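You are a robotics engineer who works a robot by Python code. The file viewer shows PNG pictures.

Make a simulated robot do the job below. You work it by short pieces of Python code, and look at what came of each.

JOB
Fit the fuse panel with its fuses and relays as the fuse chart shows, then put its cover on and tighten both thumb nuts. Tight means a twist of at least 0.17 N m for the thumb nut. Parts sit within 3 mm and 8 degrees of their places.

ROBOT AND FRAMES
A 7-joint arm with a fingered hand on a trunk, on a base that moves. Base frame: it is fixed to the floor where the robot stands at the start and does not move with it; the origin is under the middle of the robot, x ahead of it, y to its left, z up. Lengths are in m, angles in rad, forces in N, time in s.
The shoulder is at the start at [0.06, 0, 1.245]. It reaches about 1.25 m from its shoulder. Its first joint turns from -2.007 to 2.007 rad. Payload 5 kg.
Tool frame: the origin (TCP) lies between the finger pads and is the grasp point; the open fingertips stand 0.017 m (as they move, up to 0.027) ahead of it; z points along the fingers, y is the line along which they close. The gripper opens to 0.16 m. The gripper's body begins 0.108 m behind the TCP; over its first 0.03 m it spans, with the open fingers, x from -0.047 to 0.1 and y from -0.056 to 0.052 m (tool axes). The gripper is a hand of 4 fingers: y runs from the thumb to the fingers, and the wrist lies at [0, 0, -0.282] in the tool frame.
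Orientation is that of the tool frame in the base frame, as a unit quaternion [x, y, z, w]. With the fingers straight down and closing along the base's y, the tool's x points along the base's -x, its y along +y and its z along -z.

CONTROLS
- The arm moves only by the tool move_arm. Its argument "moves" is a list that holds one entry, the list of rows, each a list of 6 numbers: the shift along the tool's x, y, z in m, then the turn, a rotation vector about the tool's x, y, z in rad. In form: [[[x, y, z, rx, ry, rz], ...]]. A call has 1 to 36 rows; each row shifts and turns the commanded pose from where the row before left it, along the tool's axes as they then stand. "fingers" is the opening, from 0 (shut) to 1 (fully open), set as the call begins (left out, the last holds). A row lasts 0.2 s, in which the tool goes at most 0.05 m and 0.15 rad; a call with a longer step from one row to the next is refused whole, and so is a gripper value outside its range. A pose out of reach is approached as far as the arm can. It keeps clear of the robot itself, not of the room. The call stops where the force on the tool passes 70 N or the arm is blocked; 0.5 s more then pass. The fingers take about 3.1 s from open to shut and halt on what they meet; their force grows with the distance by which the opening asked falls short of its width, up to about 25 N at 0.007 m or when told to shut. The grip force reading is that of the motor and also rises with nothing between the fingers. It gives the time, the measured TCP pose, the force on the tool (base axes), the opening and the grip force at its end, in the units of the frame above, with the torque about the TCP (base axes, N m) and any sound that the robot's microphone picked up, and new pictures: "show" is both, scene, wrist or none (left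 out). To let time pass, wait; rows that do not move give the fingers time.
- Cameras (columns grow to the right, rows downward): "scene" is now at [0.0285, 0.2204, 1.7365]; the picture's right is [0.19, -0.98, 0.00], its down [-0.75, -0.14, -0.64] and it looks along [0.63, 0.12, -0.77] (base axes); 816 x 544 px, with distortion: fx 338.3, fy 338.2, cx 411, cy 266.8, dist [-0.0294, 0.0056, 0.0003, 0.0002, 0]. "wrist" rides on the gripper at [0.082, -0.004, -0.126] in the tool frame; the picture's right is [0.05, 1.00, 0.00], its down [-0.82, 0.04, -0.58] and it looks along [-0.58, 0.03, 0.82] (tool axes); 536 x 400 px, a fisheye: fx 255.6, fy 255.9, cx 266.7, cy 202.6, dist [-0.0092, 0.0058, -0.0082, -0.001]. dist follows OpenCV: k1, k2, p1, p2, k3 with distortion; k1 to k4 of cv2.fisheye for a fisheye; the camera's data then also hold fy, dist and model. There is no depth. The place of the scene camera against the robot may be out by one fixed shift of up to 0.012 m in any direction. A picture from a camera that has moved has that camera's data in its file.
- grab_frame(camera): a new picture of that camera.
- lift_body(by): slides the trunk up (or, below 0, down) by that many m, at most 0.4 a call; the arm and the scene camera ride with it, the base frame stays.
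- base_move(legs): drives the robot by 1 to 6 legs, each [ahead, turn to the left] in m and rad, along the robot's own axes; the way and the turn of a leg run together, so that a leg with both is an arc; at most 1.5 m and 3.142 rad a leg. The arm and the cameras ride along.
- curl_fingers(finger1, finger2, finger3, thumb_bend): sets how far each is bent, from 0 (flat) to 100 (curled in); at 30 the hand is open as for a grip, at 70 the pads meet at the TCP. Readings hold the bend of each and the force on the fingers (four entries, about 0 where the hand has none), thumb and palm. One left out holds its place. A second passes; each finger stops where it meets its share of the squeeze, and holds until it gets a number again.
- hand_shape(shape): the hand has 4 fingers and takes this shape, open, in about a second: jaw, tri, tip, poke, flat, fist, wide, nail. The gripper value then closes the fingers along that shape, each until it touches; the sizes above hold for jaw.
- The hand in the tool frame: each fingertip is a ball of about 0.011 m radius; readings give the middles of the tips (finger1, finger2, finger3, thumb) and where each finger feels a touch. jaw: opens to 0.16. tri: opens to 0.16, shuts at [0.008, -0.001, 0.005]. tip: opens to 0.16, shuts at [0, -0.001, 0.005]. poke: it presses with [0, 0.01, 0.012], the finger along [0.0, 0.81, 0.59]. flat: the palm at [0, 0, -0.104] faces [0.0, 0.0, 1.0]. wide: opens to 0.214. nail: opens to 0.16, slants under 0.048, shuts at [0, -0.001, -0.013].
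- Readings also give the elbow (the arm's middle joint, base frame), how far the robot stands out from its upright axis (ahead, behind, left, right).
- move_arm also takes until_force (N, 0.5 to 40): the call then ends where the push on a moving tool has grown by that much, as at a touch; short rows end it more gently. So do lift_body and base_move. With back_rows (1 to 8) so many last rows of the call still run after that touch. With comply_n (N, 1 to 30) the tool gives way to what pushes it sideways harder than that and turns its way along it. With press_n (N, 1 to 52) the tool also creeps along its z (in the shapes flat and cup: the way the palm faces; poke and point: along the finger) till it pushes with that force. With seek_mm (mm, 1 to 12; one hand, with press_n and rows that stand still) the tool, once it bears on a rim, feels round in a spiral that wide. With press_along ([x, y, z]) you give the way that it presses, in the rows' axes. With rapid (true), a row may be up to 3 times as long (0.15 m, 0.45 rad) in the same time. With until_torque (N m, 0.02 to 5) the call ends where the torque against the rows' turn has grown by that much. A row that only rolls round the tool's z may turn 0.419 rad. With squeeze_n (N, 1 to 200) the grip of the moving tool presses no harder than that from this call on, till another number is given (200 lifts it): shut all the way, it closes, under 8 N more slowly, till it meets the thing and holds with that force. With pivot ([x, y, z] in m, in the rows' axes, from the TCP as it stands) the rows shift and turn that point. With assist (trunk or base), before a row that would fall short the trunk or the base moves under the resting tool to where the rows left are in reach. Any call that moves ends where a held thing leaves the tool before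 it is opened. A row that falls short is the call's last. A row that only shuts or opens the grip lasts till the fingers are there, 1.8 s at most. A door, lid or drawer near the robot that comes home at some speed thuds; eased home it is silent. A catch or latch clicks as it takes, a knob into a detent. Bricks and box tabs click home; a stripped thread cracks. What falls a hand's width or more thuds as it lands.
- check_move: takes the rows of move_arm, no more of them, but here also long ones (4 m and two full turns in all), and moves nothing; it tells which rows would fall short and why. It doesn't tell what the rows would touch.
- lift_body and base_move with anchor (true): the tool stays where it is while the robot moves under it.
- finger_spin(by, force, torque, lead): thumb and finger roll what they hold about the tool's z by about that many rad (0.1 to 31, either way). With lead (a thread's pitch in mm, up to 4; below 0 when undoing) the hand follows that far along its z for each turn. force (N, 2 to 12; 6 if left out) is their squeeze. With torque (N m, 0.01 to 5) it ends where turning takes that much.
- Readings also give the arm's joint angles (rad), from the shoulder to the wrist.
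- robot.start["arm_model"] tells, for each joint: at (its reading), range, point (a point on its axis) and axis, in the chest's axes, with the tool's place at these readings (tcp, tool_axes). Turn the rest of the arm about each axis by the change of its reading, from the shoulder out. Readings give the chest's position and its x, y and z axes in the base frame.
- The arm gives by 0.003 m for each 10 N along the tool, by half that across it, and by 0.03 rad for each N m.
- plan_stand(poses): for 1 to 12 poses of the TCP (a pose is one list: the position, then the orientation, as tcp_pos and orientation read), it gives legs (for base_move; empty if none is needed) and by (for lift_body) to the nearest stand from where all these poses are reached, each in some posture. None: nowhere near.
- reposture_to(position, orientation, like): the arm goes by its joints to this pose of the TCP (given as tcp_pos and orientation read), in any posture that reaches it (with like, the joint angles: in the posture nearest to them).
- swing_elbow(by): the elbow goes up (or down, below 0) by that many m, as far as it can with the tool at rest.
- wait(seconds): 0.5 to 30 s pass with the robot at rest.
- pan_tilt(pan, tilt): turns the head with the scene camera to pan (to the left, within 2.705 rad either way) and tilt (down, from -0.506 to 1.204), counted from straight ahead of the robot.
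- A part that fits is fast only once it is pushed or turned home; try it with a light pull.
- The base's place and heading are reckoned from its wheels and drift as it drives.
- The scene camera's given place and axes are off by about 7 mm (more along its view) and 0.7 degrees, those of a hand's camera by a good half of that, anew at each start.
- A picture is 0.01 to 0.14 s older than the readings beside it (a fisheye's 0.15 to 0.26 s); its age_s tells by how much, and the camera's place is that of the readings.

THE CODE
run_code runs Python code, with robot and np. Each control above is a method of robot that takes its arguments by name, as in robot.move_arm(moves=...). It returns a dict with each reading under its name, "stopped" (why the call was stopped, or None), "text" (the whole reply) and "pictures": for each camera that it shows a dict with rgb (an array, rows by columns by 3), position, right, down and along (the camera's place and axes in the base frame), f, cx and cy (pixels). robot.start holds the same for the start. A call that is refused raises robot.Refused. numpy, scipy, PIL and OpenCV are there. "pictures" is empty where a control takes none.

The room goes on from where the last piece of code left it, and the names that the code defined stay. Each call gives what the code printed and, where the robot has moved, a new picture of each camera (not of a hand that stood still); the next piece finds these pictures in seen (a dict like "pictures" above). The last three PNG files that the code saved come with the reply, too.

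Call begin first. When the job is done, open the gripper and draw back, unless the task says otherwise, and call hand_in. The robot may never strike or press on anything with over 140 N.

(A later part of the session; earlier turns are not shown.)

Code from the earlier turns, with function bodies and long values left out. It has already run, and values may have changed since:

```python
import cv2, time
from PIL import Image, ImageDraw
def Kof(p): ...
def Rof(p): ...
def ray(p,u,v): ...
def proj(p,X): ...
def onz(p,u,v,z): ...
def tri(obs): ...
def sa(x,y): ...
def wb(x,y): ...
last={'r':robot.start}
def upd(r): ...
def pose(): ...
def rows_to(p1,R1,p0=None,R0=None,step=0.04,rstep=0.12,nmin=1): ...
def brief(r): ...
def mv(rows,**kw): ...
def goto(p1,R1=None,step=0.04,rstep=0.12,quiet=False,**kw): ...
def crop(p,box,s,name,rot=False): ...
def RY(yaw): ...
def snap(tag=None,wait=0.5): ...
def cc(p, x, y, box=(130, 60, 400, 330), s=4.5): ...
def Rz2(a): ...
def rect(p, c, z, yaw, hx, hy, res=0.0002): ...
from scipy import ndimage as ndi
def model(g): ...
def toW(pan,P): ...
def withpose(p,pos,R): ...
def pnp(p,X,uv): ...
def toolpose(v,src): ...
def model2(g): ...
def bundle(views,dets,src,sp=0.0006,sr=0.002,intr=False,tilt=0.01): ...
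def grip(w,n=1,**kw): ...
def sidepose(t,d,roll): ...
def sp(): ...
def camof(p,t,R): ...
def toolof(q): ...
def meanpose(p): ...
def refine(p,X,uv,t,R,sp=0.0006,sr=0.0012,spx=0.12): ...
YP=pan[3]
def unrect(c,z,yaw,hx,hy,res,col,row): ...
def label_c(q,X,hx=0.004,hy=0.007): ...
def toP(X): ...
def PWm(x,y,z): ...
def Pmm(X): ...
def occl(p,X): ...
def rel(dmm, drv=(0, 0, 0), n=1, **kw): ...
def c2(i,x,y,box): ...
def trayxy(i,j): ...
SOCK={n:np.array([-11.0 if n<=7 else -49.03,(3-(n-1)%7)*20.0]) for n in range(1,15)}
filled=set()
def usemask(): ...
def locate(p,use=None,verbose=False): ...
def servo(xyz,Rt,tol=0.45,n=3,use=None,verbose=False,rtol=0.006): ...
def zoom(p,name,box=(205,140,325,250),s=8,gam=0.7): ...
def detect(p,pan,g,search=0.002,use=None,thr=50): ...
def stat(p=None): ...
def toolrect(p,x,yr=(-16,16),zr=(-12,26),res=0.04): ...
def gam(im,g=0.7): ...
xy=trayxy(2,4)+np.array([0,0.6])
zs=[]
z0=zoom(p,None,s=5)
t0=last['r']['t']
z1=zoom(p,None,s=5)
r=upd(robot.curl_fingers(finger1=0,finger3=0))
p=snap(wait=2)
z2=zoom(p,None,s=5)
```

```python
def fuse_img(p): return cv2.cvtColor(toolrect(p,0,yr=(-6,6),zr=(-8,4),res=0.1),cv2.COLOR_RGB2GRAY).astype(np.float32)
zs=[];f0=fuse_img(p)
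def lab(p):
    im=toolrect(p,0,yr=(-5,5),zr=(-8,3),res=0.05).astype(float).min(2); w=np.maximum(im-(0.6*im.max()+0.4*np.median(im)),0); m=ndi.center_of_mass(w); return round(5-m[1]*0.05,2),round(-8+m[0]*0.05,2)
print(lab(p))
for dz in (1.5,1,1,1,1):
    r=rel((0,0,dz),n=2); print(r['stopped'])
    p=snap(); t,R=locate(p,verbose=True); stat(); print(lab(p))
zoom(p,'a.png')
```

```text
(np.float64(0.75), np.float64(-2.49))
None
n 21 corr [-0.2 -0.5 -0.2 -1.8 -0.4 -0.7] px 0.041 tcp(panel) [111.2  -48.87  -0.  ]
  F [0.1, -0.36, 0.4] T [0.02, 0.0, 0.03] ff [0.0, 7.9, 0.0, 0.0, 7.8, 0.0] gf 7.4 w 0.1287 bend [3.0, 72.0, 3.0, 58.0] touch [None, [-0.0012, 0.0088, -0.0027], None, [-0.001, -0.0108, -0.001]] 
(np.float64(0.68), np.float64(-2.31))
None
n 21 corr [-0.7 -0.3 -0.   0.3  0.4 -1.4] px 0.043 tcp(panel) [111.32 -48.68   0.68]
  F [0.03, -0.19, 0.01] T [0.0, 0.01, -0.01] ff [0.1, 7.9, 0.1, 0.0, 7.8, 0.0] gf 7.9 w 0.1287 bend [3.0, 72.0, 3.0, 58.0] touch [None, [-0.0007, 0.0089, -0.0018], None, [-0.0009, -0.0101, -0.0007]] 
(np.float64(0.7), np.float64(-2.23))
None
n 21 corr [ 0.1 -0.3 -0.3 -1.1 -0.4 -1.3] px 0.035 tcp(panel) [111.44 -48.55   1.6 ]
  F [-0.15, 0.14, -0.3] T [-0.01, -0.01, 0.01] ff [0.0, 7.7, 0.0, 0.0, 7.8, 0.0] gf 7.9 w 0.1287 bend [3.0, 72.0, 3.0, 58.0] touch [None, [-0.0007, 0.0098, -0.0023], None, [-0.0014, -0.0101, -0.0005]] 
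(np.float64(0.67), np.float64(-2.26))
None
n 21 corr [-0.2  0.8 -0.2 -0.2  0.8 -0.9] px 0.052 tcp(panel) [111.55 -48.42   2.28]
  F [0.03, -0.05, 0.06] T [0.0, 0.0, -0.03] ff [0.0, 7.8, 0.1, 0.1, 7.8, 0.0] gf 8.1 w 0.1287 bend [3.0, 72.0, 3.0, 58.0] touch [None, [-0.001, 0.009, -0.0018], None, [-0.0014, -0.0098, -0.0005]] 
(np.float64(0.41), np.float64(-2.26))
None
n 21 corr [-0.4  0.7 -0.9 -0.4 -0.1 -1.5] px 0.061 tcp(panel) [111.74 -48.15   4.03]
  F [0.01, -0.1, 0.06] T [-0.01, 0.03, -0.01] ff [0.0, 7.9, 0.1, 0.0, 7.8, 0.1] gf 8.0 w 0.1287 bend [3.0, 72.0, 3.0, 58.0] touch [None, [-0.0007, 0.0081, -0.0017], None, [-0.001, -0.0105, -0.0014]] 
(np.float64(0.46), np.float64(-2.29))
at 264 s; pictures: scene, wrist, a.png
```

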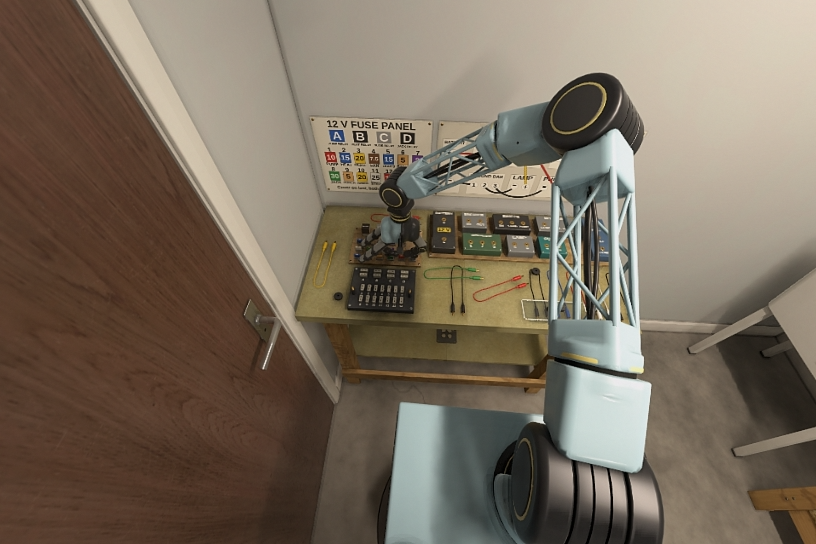

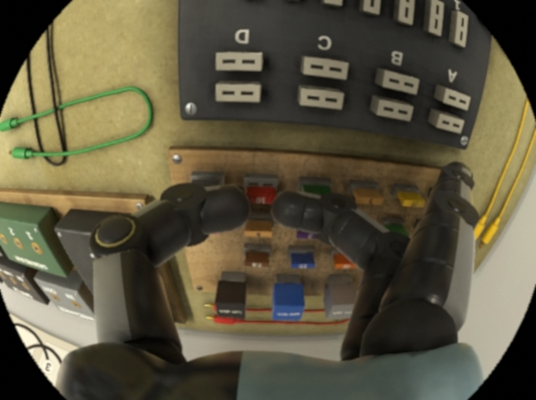

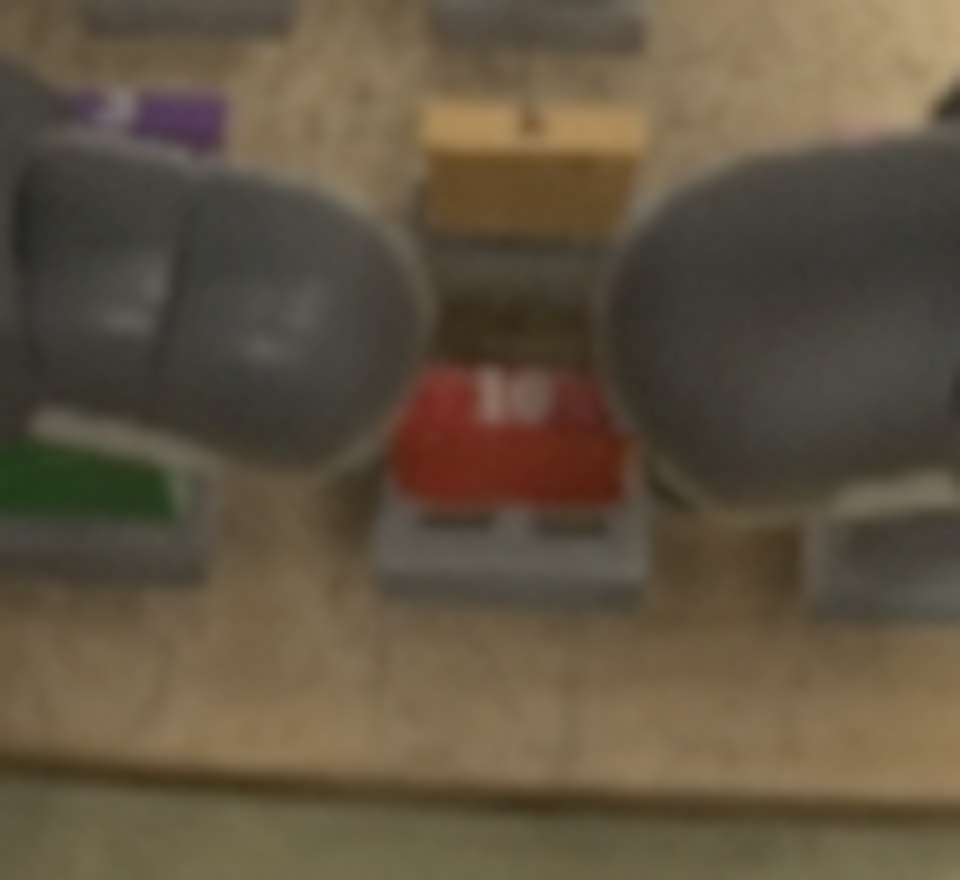

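```python
for k in range(5):
    p=snap(wait=5); stat(); print(lab(p))
zoom(p,'a.png')
```

```text
F [-0.07, -0.06, 0.18] T [0.01, 0.01, 0.01] ff [0.0, 7.8, 0.1, 0.0, 7.8, 0.0] gf 8.0 w 0.1287 bend [3.0, 72.0, 3.0, 58.0] touch [None, [-0.0014, 0.0094, -0.0014], None, [-0.0002, -0.0096, -0.0013]] 
(np.float64(0.51), np.float64(-2.26))
  F [-0.02, -0.01, -0.05] T [-0.02, -0.01, 0.0] ff [0.0, 7.8, 0.0, 0.1, 7.9, 0.0] gf 8.0 w 0.1287 bend [3.0, 72.0, 3.0, 58.0] touch [None, [-0.001, 0.0091, -0.0017], None, [-0.0007, -0.0096, -0.0014]] 
(np.float64(0.62), np.float64(-2.39))
  F [-0.13, -0.02, 0.05] T [0.02, -0.01, 0.05] ff [0.0, 7.8, 0.0, 0.0, 7.8, 0.1] gf 8.0 w 0.1286 bend [3.0, 72.0, 3.0, 58.0] touch [None, [-0.0021, 0.0091, -0.0014], None, [-0.0011, -0.0095, -0.0009]] 
(np.float64(0.63), np.float64(-2.26))
  F [-0.03, -0.11, -0.04] T [0.02, 0.01, 0.0] ff [0.0, 7.8, 0.0, 0.1, 7.7, 0.1] gf 7.3 w 0.1289 bend [2.0, 72.0, 3.0, 58.0] touch [None, [-0.0013, 0.0089, -0.0021], None, [-0.0008, -0.0095, -0.0015]] 
(np.float64(0.67), np.float64(-2.25))
  F [0.05, 0.04, 0.04] T [-0.01, 0.01, 0.01] ff [0.1, 7.8, 0.0, 0.0, 7.9, 0.0] gf 7.9 w 0.1293 bend [2.0, 72.0, 3.0, 58.0] touch [None, [-0.0004, 0.0091, -0.0023], None, [-0.0006, -0.0093, -0.0008]] 
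(np.float64(0.64), np.float64(-2.31))
at 289 s; pictures: scene, wrist, a.png
```

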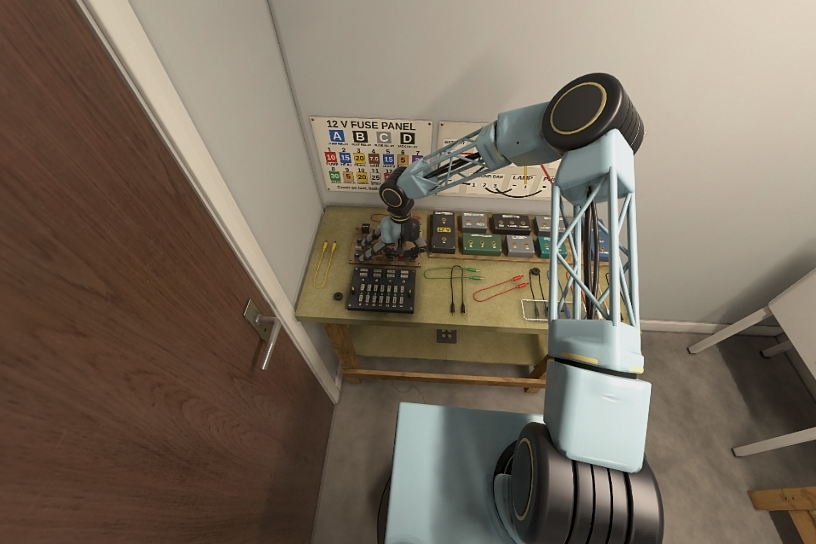

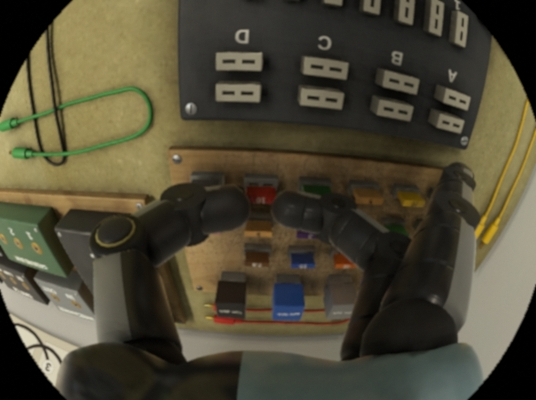

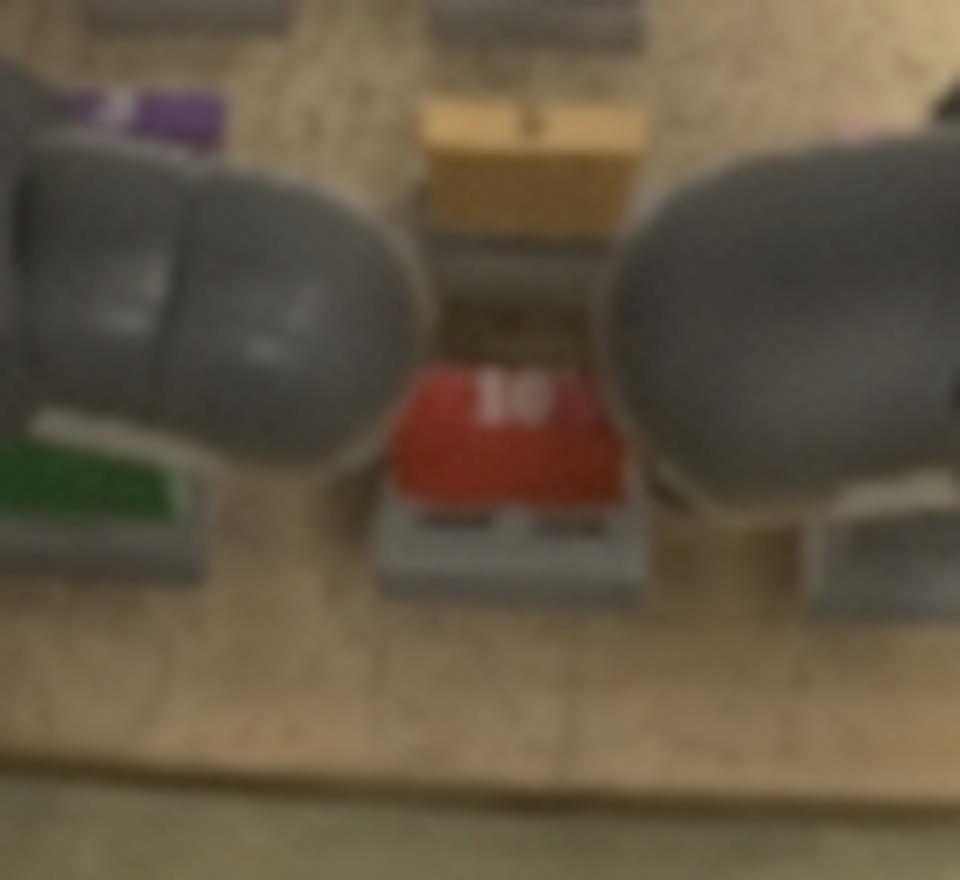

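```python
RI=RY(YP+np.pi/2)
r=rel((0,0,10),n=4); p=snap(); stat(); print(lab(p)); z0=zoom(p,None,s=5)
assert last['r']['finger forces'][1]>3
r=rel((0,0,45),n=4)
tg=SOCK[12]+np.array([-1.0,1.0])
r=goto(PWm(*tg,58),RI,step=0.015,rstep=0.1); stat()
r=goto(PWm(*tg,32),RI,step=0.01)
p=servo([*tg,30],RI,n=1,verbose=True); stat(); print(lab(p)); z1=zoom(p,None,s=5)
Image.fromarray(np.hstack([z0,z1])).save('a.png'); Image.fromarray(gam(toolrect(p,-1.0))).save('b.png')
```

```text
F [-0.23, 0.26, -0.34] T [0.02, 0.0, 0.0] ff [0.0, 7.8, 0.0, 0.0, 7.8, 0.0] gf 7.8 w 0.1294 bend [2.0, 72.0, 3.0, 58.0] touch [None, [-0.0012, 0.0095, -0.0015], None, [-0.0008, -0.01, -0.001]] 
(np.float64(0.79), np.float64(-2.37))
t 295.5 pos [0.5847, 0.4744, 0.9331] q [0.786, -0.618, 0.0, 0.0] F [0.4, -0.6, 0.0] T [0.03, -0.01, 0.02] w 0.1299 ff [0.0, 7.7, 0.0, 0.0, 7.6, 0.0] stop None
  F [0.4, -0.6, 0.0] T [0.03, -0.01, 0.02] ff [0.0, 7.7, 0.0, 0.0, 7.6, 0.0] gf 7.1 w 0.1299 bend [2.0, 72.0, 3.0, 58.0] touch [None, [-0.0007, 0.0091, -0.002], None, [-0.0014, -0.0094, -0.0014]] 
t 296.5 pos [0.5897, 0.4753, 0.9064] q [0.787, -0.617, -0.002, 0.002] F [0.1, 1.0, 0.0] T [-0.02, -0.02, -0.02] w 0.1299 ff [0.1, 7.7, 0.1, 0.0, 7.7, 0.0] stop None
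n 26 corr [ 0.4 -0.6 -0.7 -0.4  1.8  0.2] px 0.063 tcp(panel) [-48.52 -19.26  31.04]
n 25 corr [-0.1 -0.6  0.7 -0.6  1.2 -1.9] px 0.065 tcp(panel) [-49.72 -19.28  30.14]
at [-49.72 -19.28  30.14] rot err [-0.      0.0031 -0.0017] iters 1
  F [-0.17, -0.31, -0.09] T [-0.04, -0.02, 0.0] ff [0.0, 7.7, 0.0, 0.0, 7.8, 0.1] gf 7.9 w 0.13 bend [2.0, 72.0, 3.0, 58.0] touch [None, [-0.0013, 0.0089, -0.0023], None, [-0.0011, -0.0098, -0.0003]] 
(np.float64(-1.17), np.float64(-2.43))
at 298 s; pictures: scene, wrist, a.png, b.png
```

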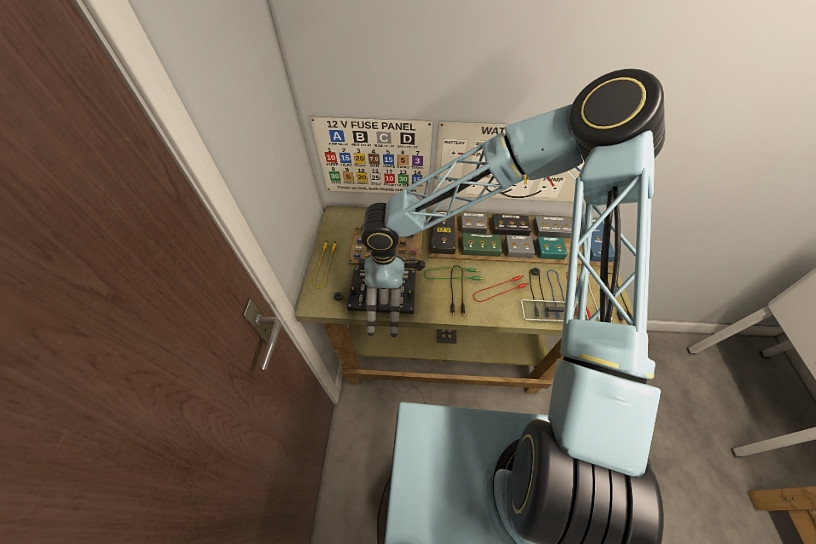

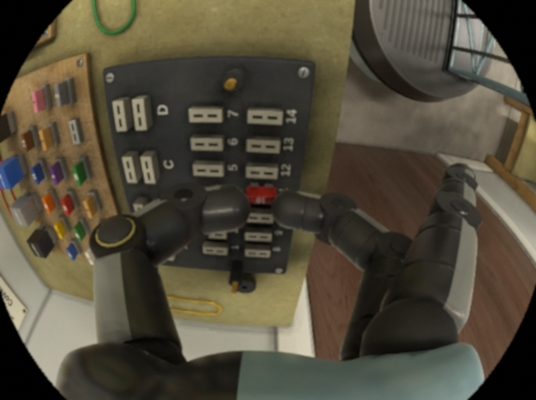

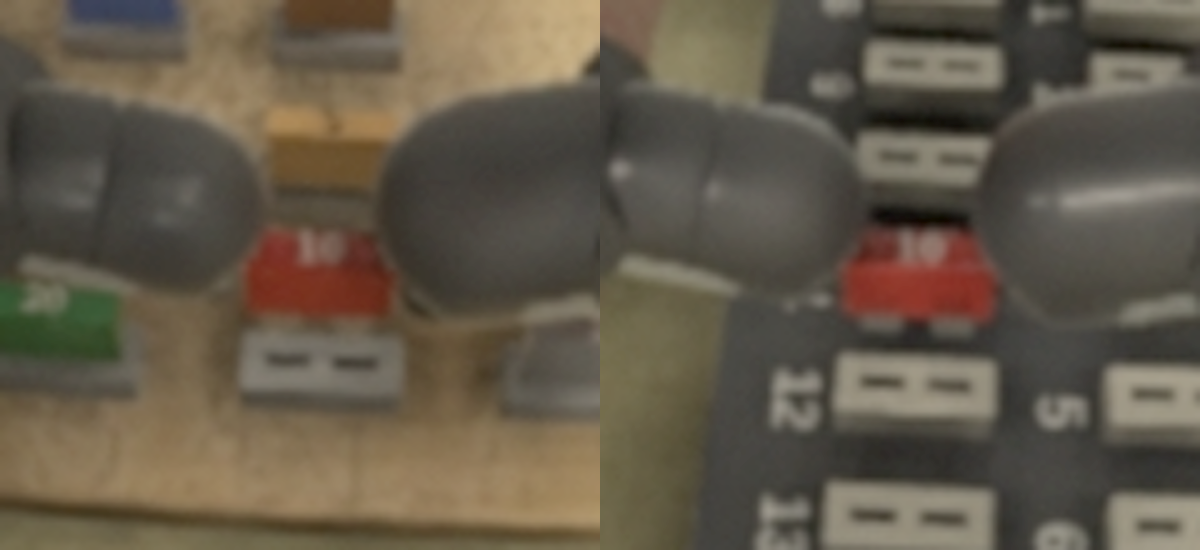

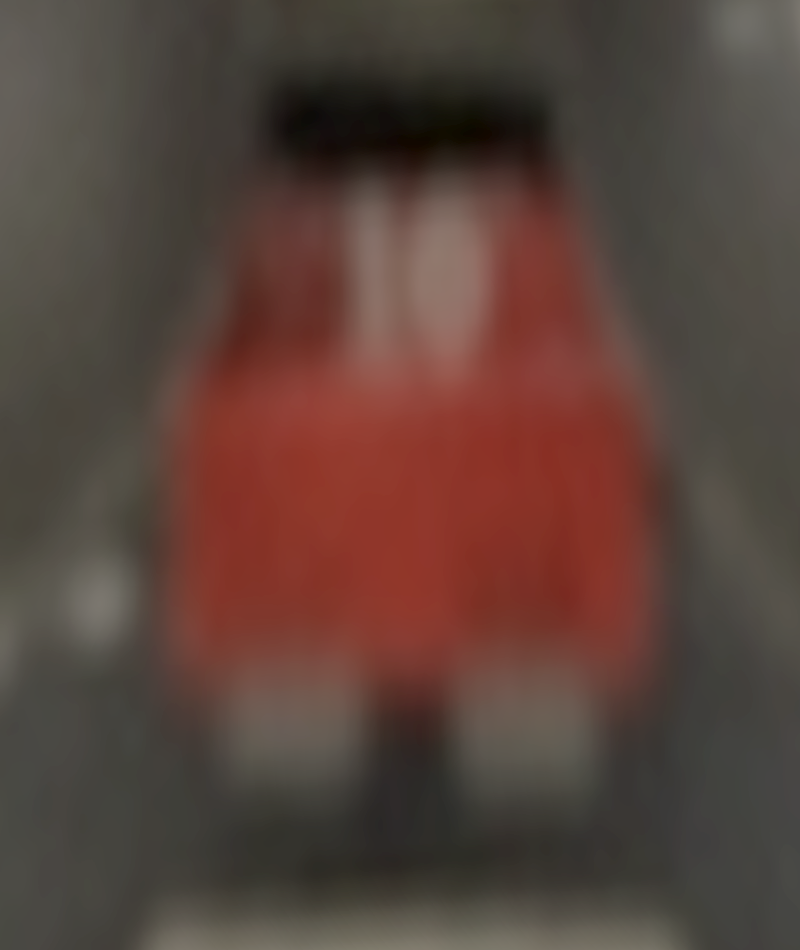

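```python
tg=np.array([-49.5,-20.95])
p=servo([*tg,23],RI,n=4,tol=0.35,verbose=True); stat()
zoom(p,'a.png',box=(225,155,295,215),s=14); Image.fromarray(gam(toolrect(p,-1.0,zr=(-8,30)))).save('b.png')
```

```text
n 26 corr [ 0.  -0.7  0.7 -1.1  1.  -1.9] px 0.058 tcp(panel) [-49.67 -19.31  30.14]
n 25 corr [ 0.7 -0.3  0.3 -0.5  0.6 -0.8] px 0.066 tcp(panel) [-49.47 -20.72  23.23]
at [-49.47 -20.72  23.23] rot err [-0.0005  0.0028 -0.0014] iters 1
  F [-0.17, -0.14, -0.14] T [-0.05, 0.0, 0.01] ff [0.0, 7.8, 0.1, 0.1, 7.7, 0.1] gf 7.5 w 0.1302 bend [1.0, 72.0, 3.0, 58.0] touch [None, [-0.0014, 0.0084, -0.0017], None, [-0.0014, -0.0104, -0.0012]]
at 300 s; pictures: scene, wrist, a.png, b.png
```

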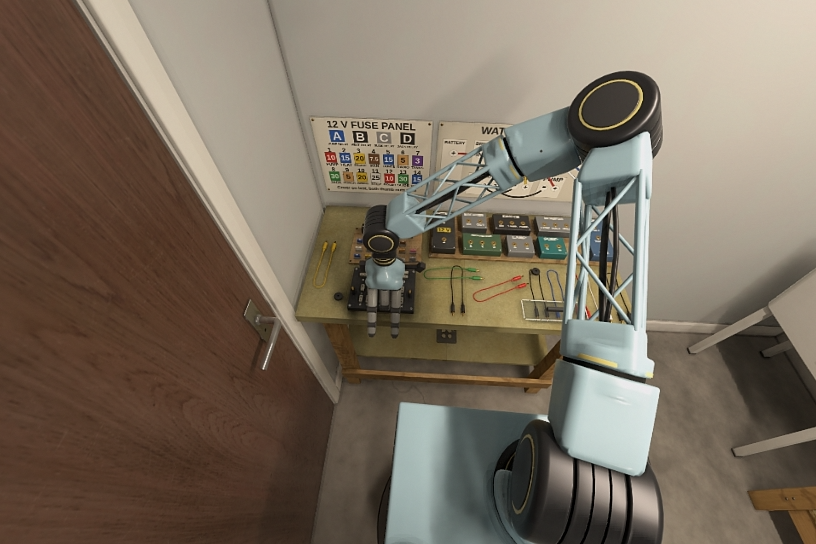

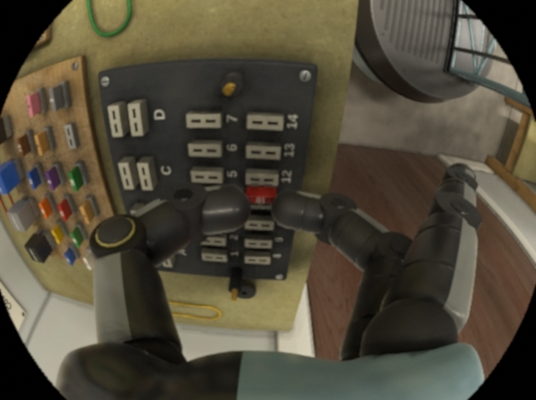

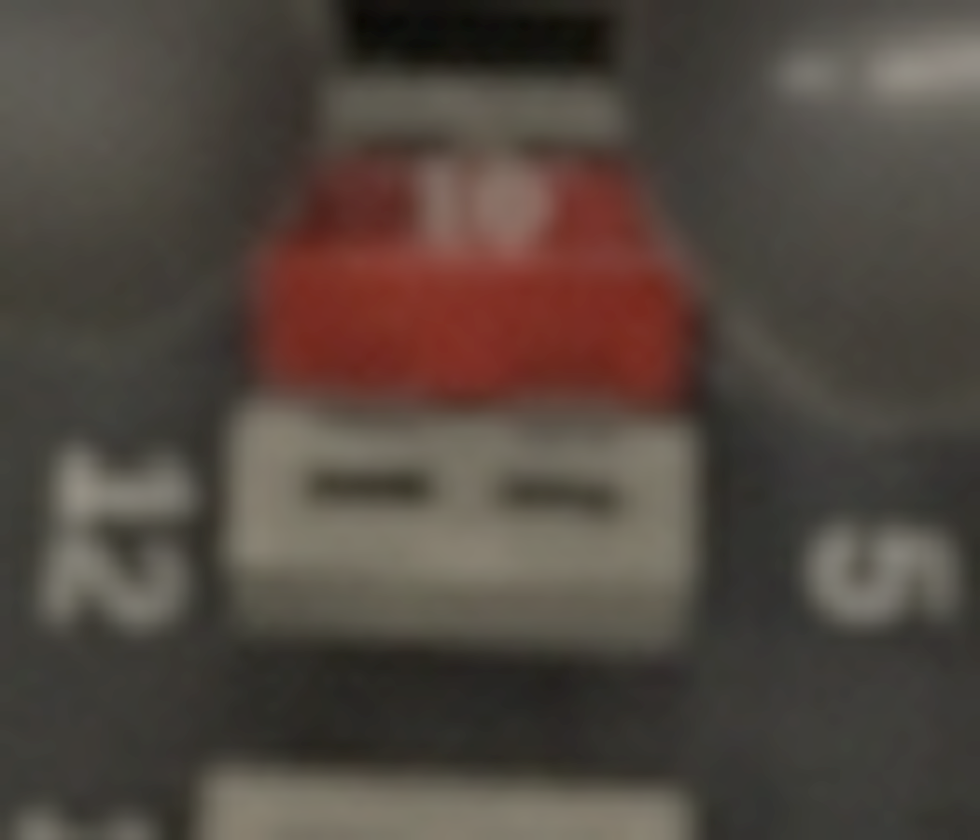

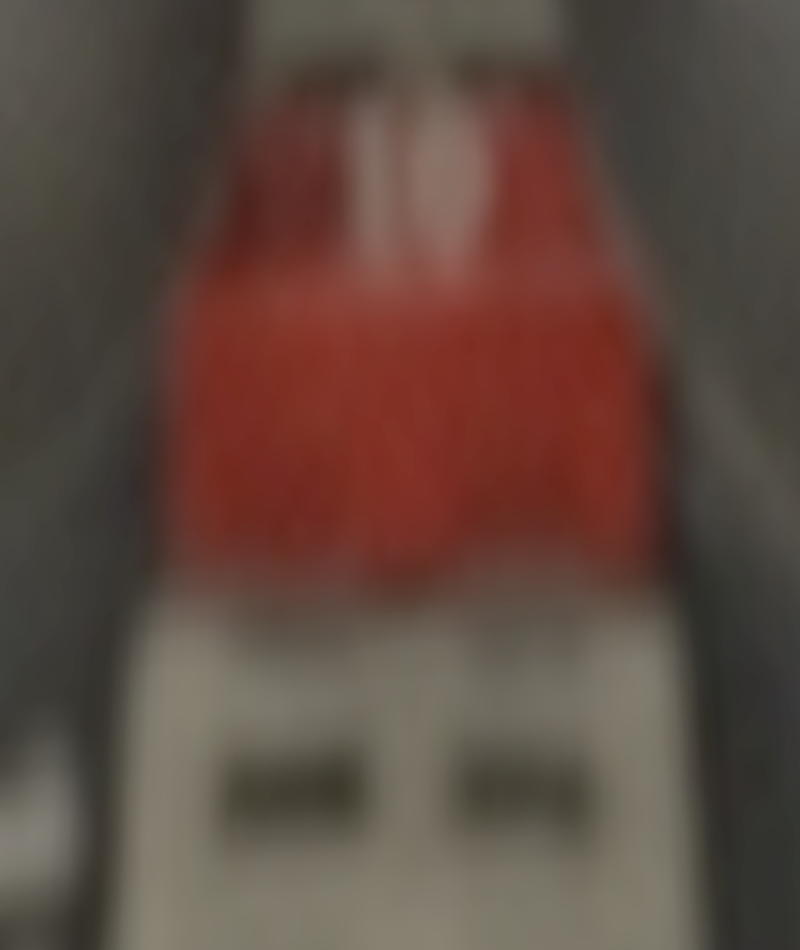

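```python
zs=[]
for k in range(4):
    r=rel((0,0,-2),n=4,until_force=3); print(r['stopped'])
    p=snap(); t,R=locate(p,verbose=True); stat(); zs.append(zoom(p,None,box=(235,165,290,210),s=7))
    if r['stopped']: break
Image.fromarray(np.hstack(zs)).save('a.png')
```

```text
None
n 25 corr [-0.4 -0.9  1.3  0.3  1.2 -0.3] px 0.057 tcp(panel) [-49.3  -20.64  21.96]
  F [0.12, 0.03, 0.2] T [-0.04, -0.03, 0.0] ff [0.1, 7.8, 0.1, 0.0, 7.7, 0.0] gf 7.7 w 0.1301 bend [1.0, 72.0, 3.0, 58.0] touch [None, [-0.0015, 0.009, -0.0017], None, [-0.0011, -0.0095, -0.0017]] 
None
n 25 corr [ 0.7 -0.4  0.9 -0.4  1.6 -0.4] px 0.084 tcp(panel) [-48.78 -21.28  19.3 ]
  F [-0.25, 0.56, 0.03] T [-0.01, 0.0, -0.02] ff [0.1, 7.8, 0.0, 0.0, 7.9, 0.1] gf 8.0 w 0.1301 bend [1.0, 72.0, 3.0, 58.0] touch [None, [-0.0009, 0.0088, -0.002], None, [-0.002, -0.01, -0.0008]] 
None
n 22 corr [ 0.4 -0.7  0.2 -0.7  1.5 -0.2] px 0.057 tcp(panel) [-49.43 -21.02  18.24]
  F [0.41, 0.29, 1.06] T [0.0, 0.02, -0.01] ff [0.1, 8.0, 0.0, 0.0, 8.7, 0.0] gf 8.4 w 0.1302 bend [1.0, 72.0, 3.0, 58.0] touch [None, [-0.0005, 0.0097, -0.0015], None, [-0.0019, -0.0103, -0.0009]] 
stopped in row 4: the force on the tool changed by as much as was asked; the commanded pose now lies on the row's line, as far along as the tool got
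n 25 corr [-0.4 -0.3 -0.1  0.   2.3 -0.8] px 0.058 tcp(panel) [-49.4  -20.77  16.81]
  F [-0.03, 0.03, 0.76] T [0.0, 0.0, 0.01] ff [0.0, 8.0, 0.0, 0.0, 7.7, 0.1] gf 7.7 w 0.1302 bend [1.0, 72.0, 3.0, 58.0] touch [None, [-0.0005, 0.0091, -0.0017], None, [-0.0014, -0.0105, -0.0008]]
at 306 s; pictures: scene, wrist, a.png
```

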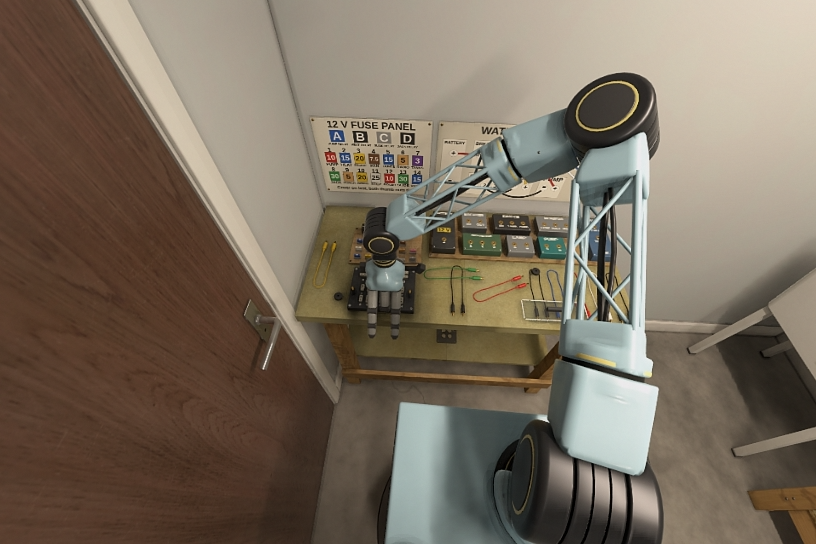

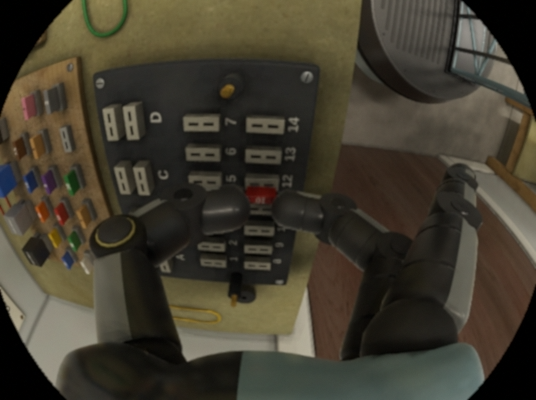

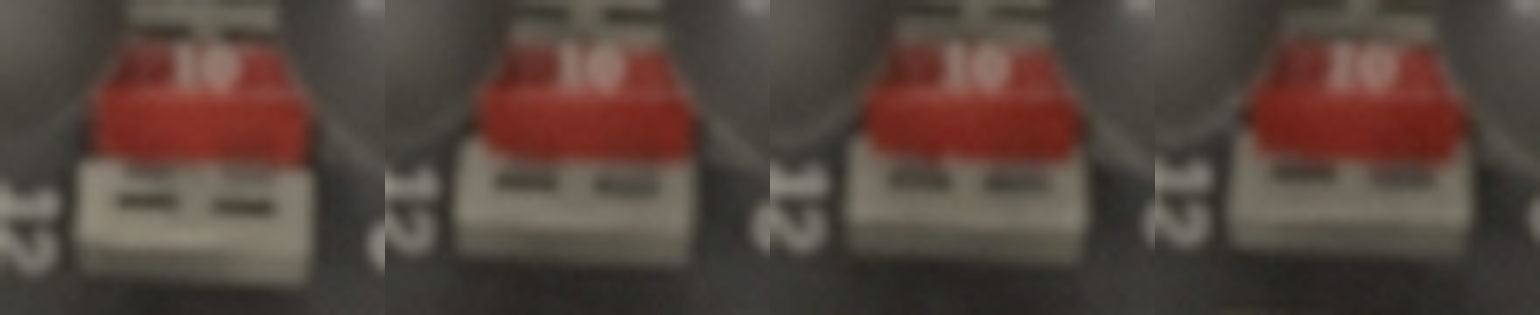

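```python
zs=[]
for k in range(7):
    r=rel((0,0,-1.5),n=3,until_force=8); print(r['stopped'],[l for l in r['text'].split('\n') if 'sound' in l or 'heard' in l])
    p=snap(); t,R=locate(p,verbose=True); stat(); zs.append(zoom(p,None,box=(235,165,290,215),s=4))
    if r['stopped'] or last['r']['mean force'][2]>8: break
Image.fromarray(np.hstack(zs)).save('a.png')
```

```text
None []
n 24 corr [-0.4 -0.3 -0.   0.1  2.9 -0.7] px 0.075 tcp(panel) [-49.23 -20.87  16.65]
  F [-0.15, -0.13, 3.17] T [0.03, 0.01, -0.01] ff [0.0, 8.9, 0.0, 0.1, 8.5, 0.1] gf 8.7 w 0.1308 bend [1.0, 72.0, 3.0, 58.0] touch [None, [-0.0016, 0.0093, -0.002], None, [-0.0014, -0.0103, -0.0009]] 
None []
n 25 corr [-0.3 -1.  -0.2 -0.9  2.4 -0.1] px 0.064 tcp(panel) [-49.68 -20.74  15.33]
  F [-1.12, -0.52, 3.6] T [0.03, 0.06, -0.02] ff [0.0, 9.0, 0.0, 0.0, 14.9, 0.1] gf 11.8 w 0.132 bend [0.0, 73.0, 4.0, 58.0] touch [None, [-0.0002, 0.0076, -0.002], None, [0.0004, -0.0112, -0.0031]] 
None []
n 25 corr [-0.2 -0.9 -0.3  0.   1.9 -0.4] px 0.078 tcp(panel) [-49.67 -20.62  14.89]
  F [-0.56, -0.23, 5.39] T [0.01, 0.03, -0.01] ff [0.1, 9.5, 0.0, 0.0, 17.4, 0.0] gf 13.5 w 0.1319 bend [0.0, 73.0, 4.0, 58.0] touch [None, [0.0001, 0.0089, -0.0024], None, [0.0003, -0.0103, -0.0029]] 
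None []
n 24 corr [ 0.2 -1.4 -0.4 -0.9  0.7 -0.8] px 0.056 tcp(panel) [-49.37 -21.16  13.46]
  F [0.65, 0.47, 6.44] T [0.0, 0.01, -0.02] ff [0.1, 11.2, 0.1, 0.0, 16.8, 0.1] gf 14.0 w 0.1319 bend [0.0, 73.0, 5.0, 58.0] touch [None, [0.0005, 0.008, -0.0035], None, [-0.0005, -0.0109, -0.0038]] 
None []
n 24 corr [ 0.1 -0.7  0.4 -0.9  1.2 -0.6] px 0.066 tcp(panel) [-49.21 -20.85  12.3 ]
  F [0.63, -0.85, 10.87] T [-0.01, 0.0, 0.01] ff [0.0, 12.9, 0.0, 0.0, 18.4, 0.0] gf 15.9 w 0.1319 bend [0.0, 73.0, 5.0, 58.0] touch [None, [0.0002, 0.0079, -0.004], None, [-0.0001, -0.0112, -0.0045]]
at 314 s; pictures: scene, wrist, a.png
```

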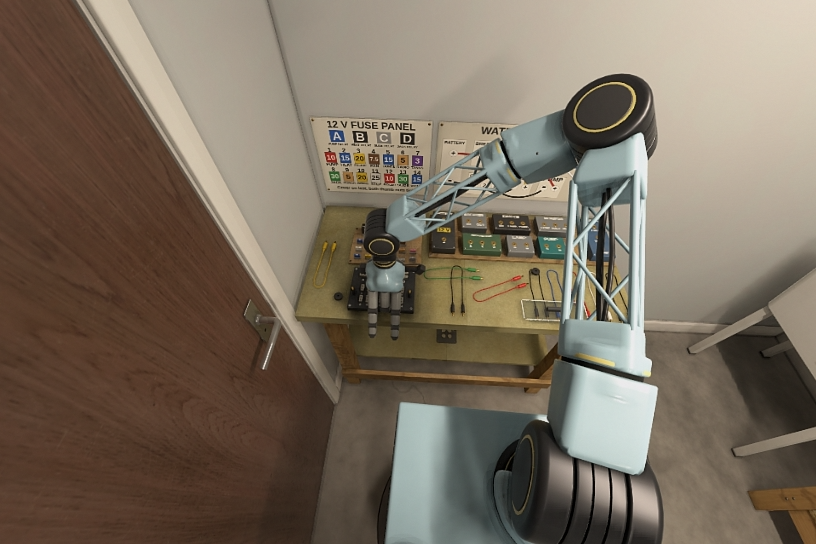

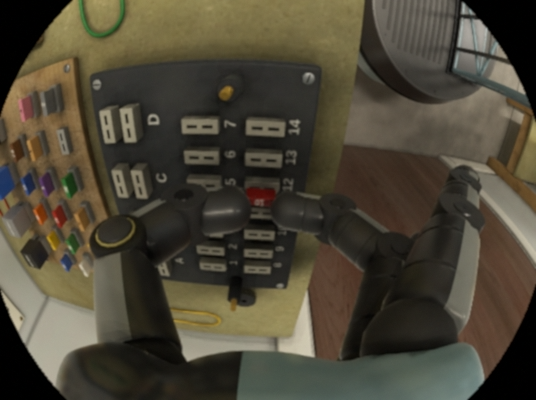

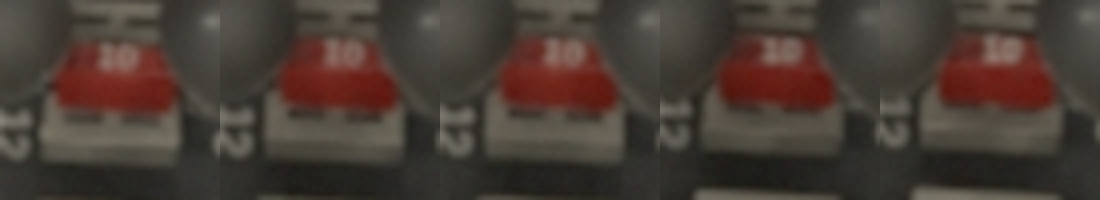

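```python
zs=[zoom(p,None,box=(235,165,290,215),s=7)]
for k in range(7):
    r=rel((0,0,-1.5),n=3,until_force=10); print(r['stopped'],[l for l in r['text'].split('\n') if 'sound' in l or 'heard' in l or 'click' in l])
    p=snap(); t,R=locate(p,verbose=True); stat(); zs.append(zoom(p,None,box=(235,165,290,215),s=7))
    if r['stopped'] or last['r']['mean force'][2]>22: break
while len(zs)%4: zs.append(zs[0]*0)
Image.fromarray(np.vstack([np.hstack(zs[i:i+4]) for i in range(0,len(zs),4)])).save('a.png')
```

```text
None []
n 26 corr [-0.3  0.   0.3 -1.1  1.7 -0.9] px 0.046 tcp(panel) [-49.44 -20.82  10.41]
  F [1.27, -0.68, 8.96] T [0.01, -0.01, 0.02] ff [0.0, 12.0, 0.0, 0.0, 19.5, 0.0] gf 16.1 w 0.1319 bend [0.0, 73.0, 5.0, 58.0] touch [None, [0.0002, 0.008, -0.0035], None, [0.0001, -0.0119, -0.0035]] 
None ['heard: snap']
n 26 corr [-0.3 -0.4  0.4  0.4  0.9 -0.9] px 0.068 tcp(panel) [-49.45 -20.63   9.4 ]
  F [2.26, -0.38, 8.88] T [0.03, -0.01, 0.03] ff [0.1, 11.8, 0.0, 0.0, 20.7, 0.1] gf 16.5 w 0.1319 bend [0.0, 73.0, 5.0, 58.0] touch [None, [0.0005, 0.0078, -0.0037], None, [0.0002, -0.0113, -0.0038]] 
None []
n 25 corr [ 1.  -0.6 -0.2 -0.3  1.2  0.9] px 0.08 tcp(panel) [-49.65 -20.59   8.72]
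  F [1.95, -1.15, 12.54] T [0.04, -0.06, 0.02] ff [0.0, 13.8, 0.0, 0.0, 23.2, 0.0] gf 18.6 w 0.1314 bend [0.0, 73.0, 5.0, 58.0] touch [None, [-0.0008, 0.0096, -0.0035], None, [0.0002, -0.0105, -0.0049]] 
None []
n 26 corr [ 1.  -0.5 -0.3  0.6  0.9 -1.4] px 0.073 tcp(panel) [-49.42 -20.43   8.37]
  F [0.47, -1.72, 13.25] T [-0.01, -0.03, -0.01] ff [0.1, 14.5, 0.0, 0.0, 22.5, 0.0] gf 18.9 w 0.1313 bend [0.0, 73.0, 5.0, 58.0] touch [None, [0.0, 0.0087, -0.0058], None, [0.0001, -0.0101, -0.0048]] 
None []
n 26 corr [-0.6 -0.8  0.7 -0.1  1.9 -0.6] px 0.071 tcp(panel) [-49.15 -20.38   7.76]
  F [0.38, -2.27, 18.38] T [0.0, -0.02, 0.0] ff [0.0, 16.5, 0.0, 0.1, 24.7, 0.0] gf 20.8 w 0.1313 bend [0.0, 72.0, 5.0, 58.0] touch [None, [-0.0008, 0.0088, -0.0055], None, [0.0002, -0.01, -0.005]] 
None []
n 25 corr [-0.7 -0.8  0.7 -0.1  1.8 -0.4] px 0.05 tcp(panel) [-49.01 -20.43   7.39]
  F [0.18, -1.51, 19.13] T [0.03, -0.01, 0.02] ff [0.0, 16.7, 0.1, 0.0, 25.3, 0.1] gf 21.3 w 0.1312 bend [0.0, 72.0, 5.0, 87.0] touch [None, [-0.0009, 0.0093, -0.0062], None, [0.0003, -0.0099, -0.0059]] 
None []
n 26 corr [ 0.3 -0.4  0.2 -0.1  0.7 -0.6] px 0.069 tcp(panel) [-48.96 -20.5    6.85]
  F [0.05, -1.0, 23.15] T [0.02, -0.08, -0.01] ff [0.1, 18.0, 0.0, 0.1, 26.6, 0.1] gf 22.5 w 0.1312 bend [0.0, 73.0, 5.0, 58.0] touch [None, [-0.0007, 0.0089, -0.0062], None, [0.0002, -0.01, -0.0062]]
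at 323 s; pictures: scene, wrist, a.png
```

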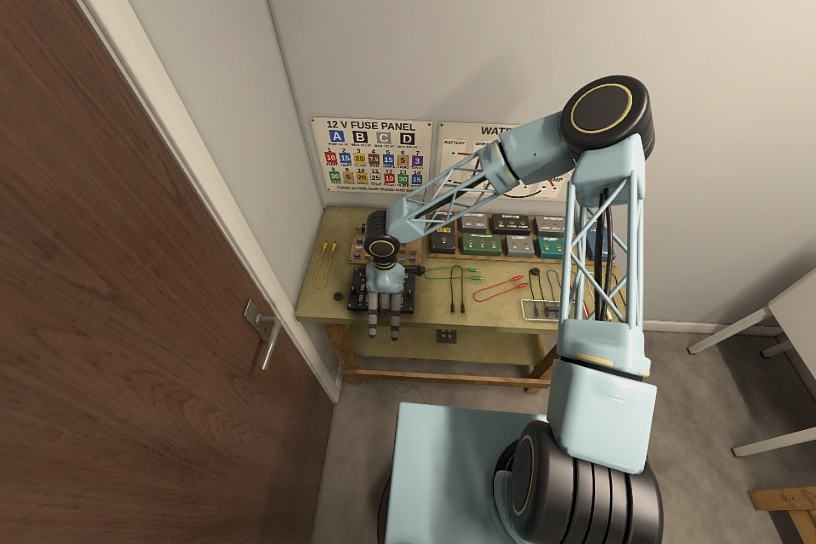

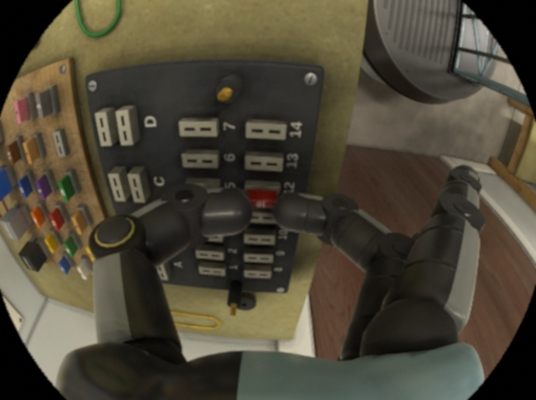

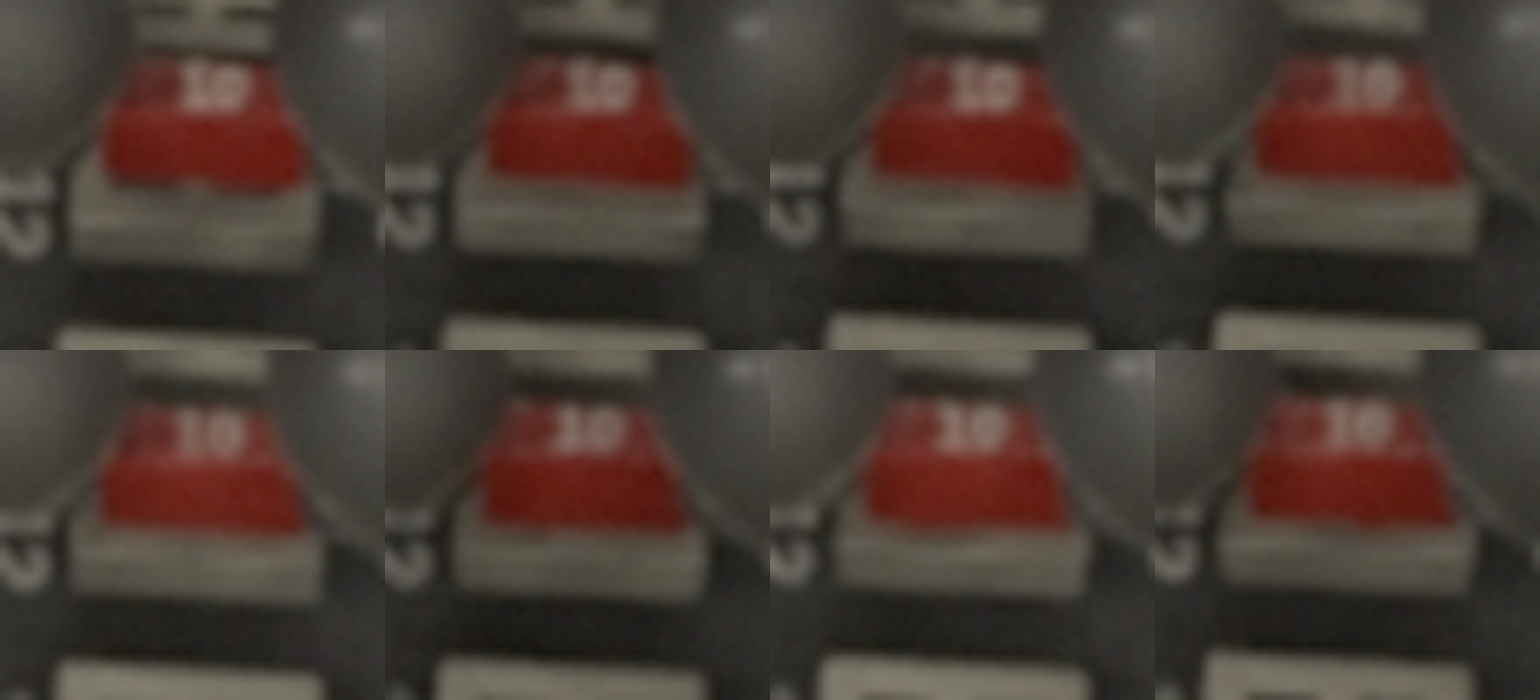

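```python
print(last['r'].keys())
r=rel((0,0,7),n=3); stat()
r=grip(0.017,n=2); stat(); print(r['shape'],r['fingertips'])
r=rel((0,0,10),n=3); stat()
filled.add(12)
r=rel((0,0,35),n=2)
p=snap(); t,R=locate(p,verbose=True); qa=camof(p,t,R); zoom(p,'a.png',box=(190,90,340,230),s=7)
```

```text
dict_keys(['stopped', 'text', 't', 'tcp_pos', 'orientation', 'ft_force', 'mean force', 'wrist_torque', 'gripper_width', 'gripper_force', 'shape', 'bend', 'finger forces', 'fingertips', 'touch', 'joint angles', 'elbow', 'trunk travel left (down, up)', 'robot x, y, heading', 'stands out', 'chest position', 'chest axes', 'head pan, tilt', 'pictures'])
  F [-0.6, 0.8, 6.2] T [-0.01, -0.01, 0.0] ff [0.1, 13.3, 0.0, 0.1, 18.7, 0.0] gf 15.8 w 0.1313 bend [0.0, 72.0, 5.0, 58.0] touch [None, [-0.0004, 0.0088, -0.0038], None, [0.0007, -0.0102, -0.0046]] 
  F [-0.33, 0.41, 4.66] T [0.04, 0.0, 0.01] ff [0.1, 0.0, 0.1, 0.1, 4.6, 0.0] gf 0.0 w 0.0161 bend [1.0, 71.0, 6.0, 57.0] touch [None, None, None, [-0.0009, -0.0094, -0.0056]] 
nail [[0.03, 0.1249, -0.0138], [0.0001, 0.0182, -0.0134], [-0.0299, 0.1205, -0.0099], [0.0002, -0.0179, -0.0161]]
  F [0.1, 0.3, 0.1] T [-0.03, 0.01, 0.01] ff [0.0, 0.0, 0.0, 0.1, 0.0, 0.1] gf 0.1 w 0.0169 bend [1.0, 71.0, 5.0, 57.0] touch None 
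n 22 corr [ 0.  -0.3  0.3 -0.7  0.5  1.2] px 0.057 tcp(panel) [-49.04 -21.44  51.46]
at 328 s; pictures: scene, wrist, a.png
```

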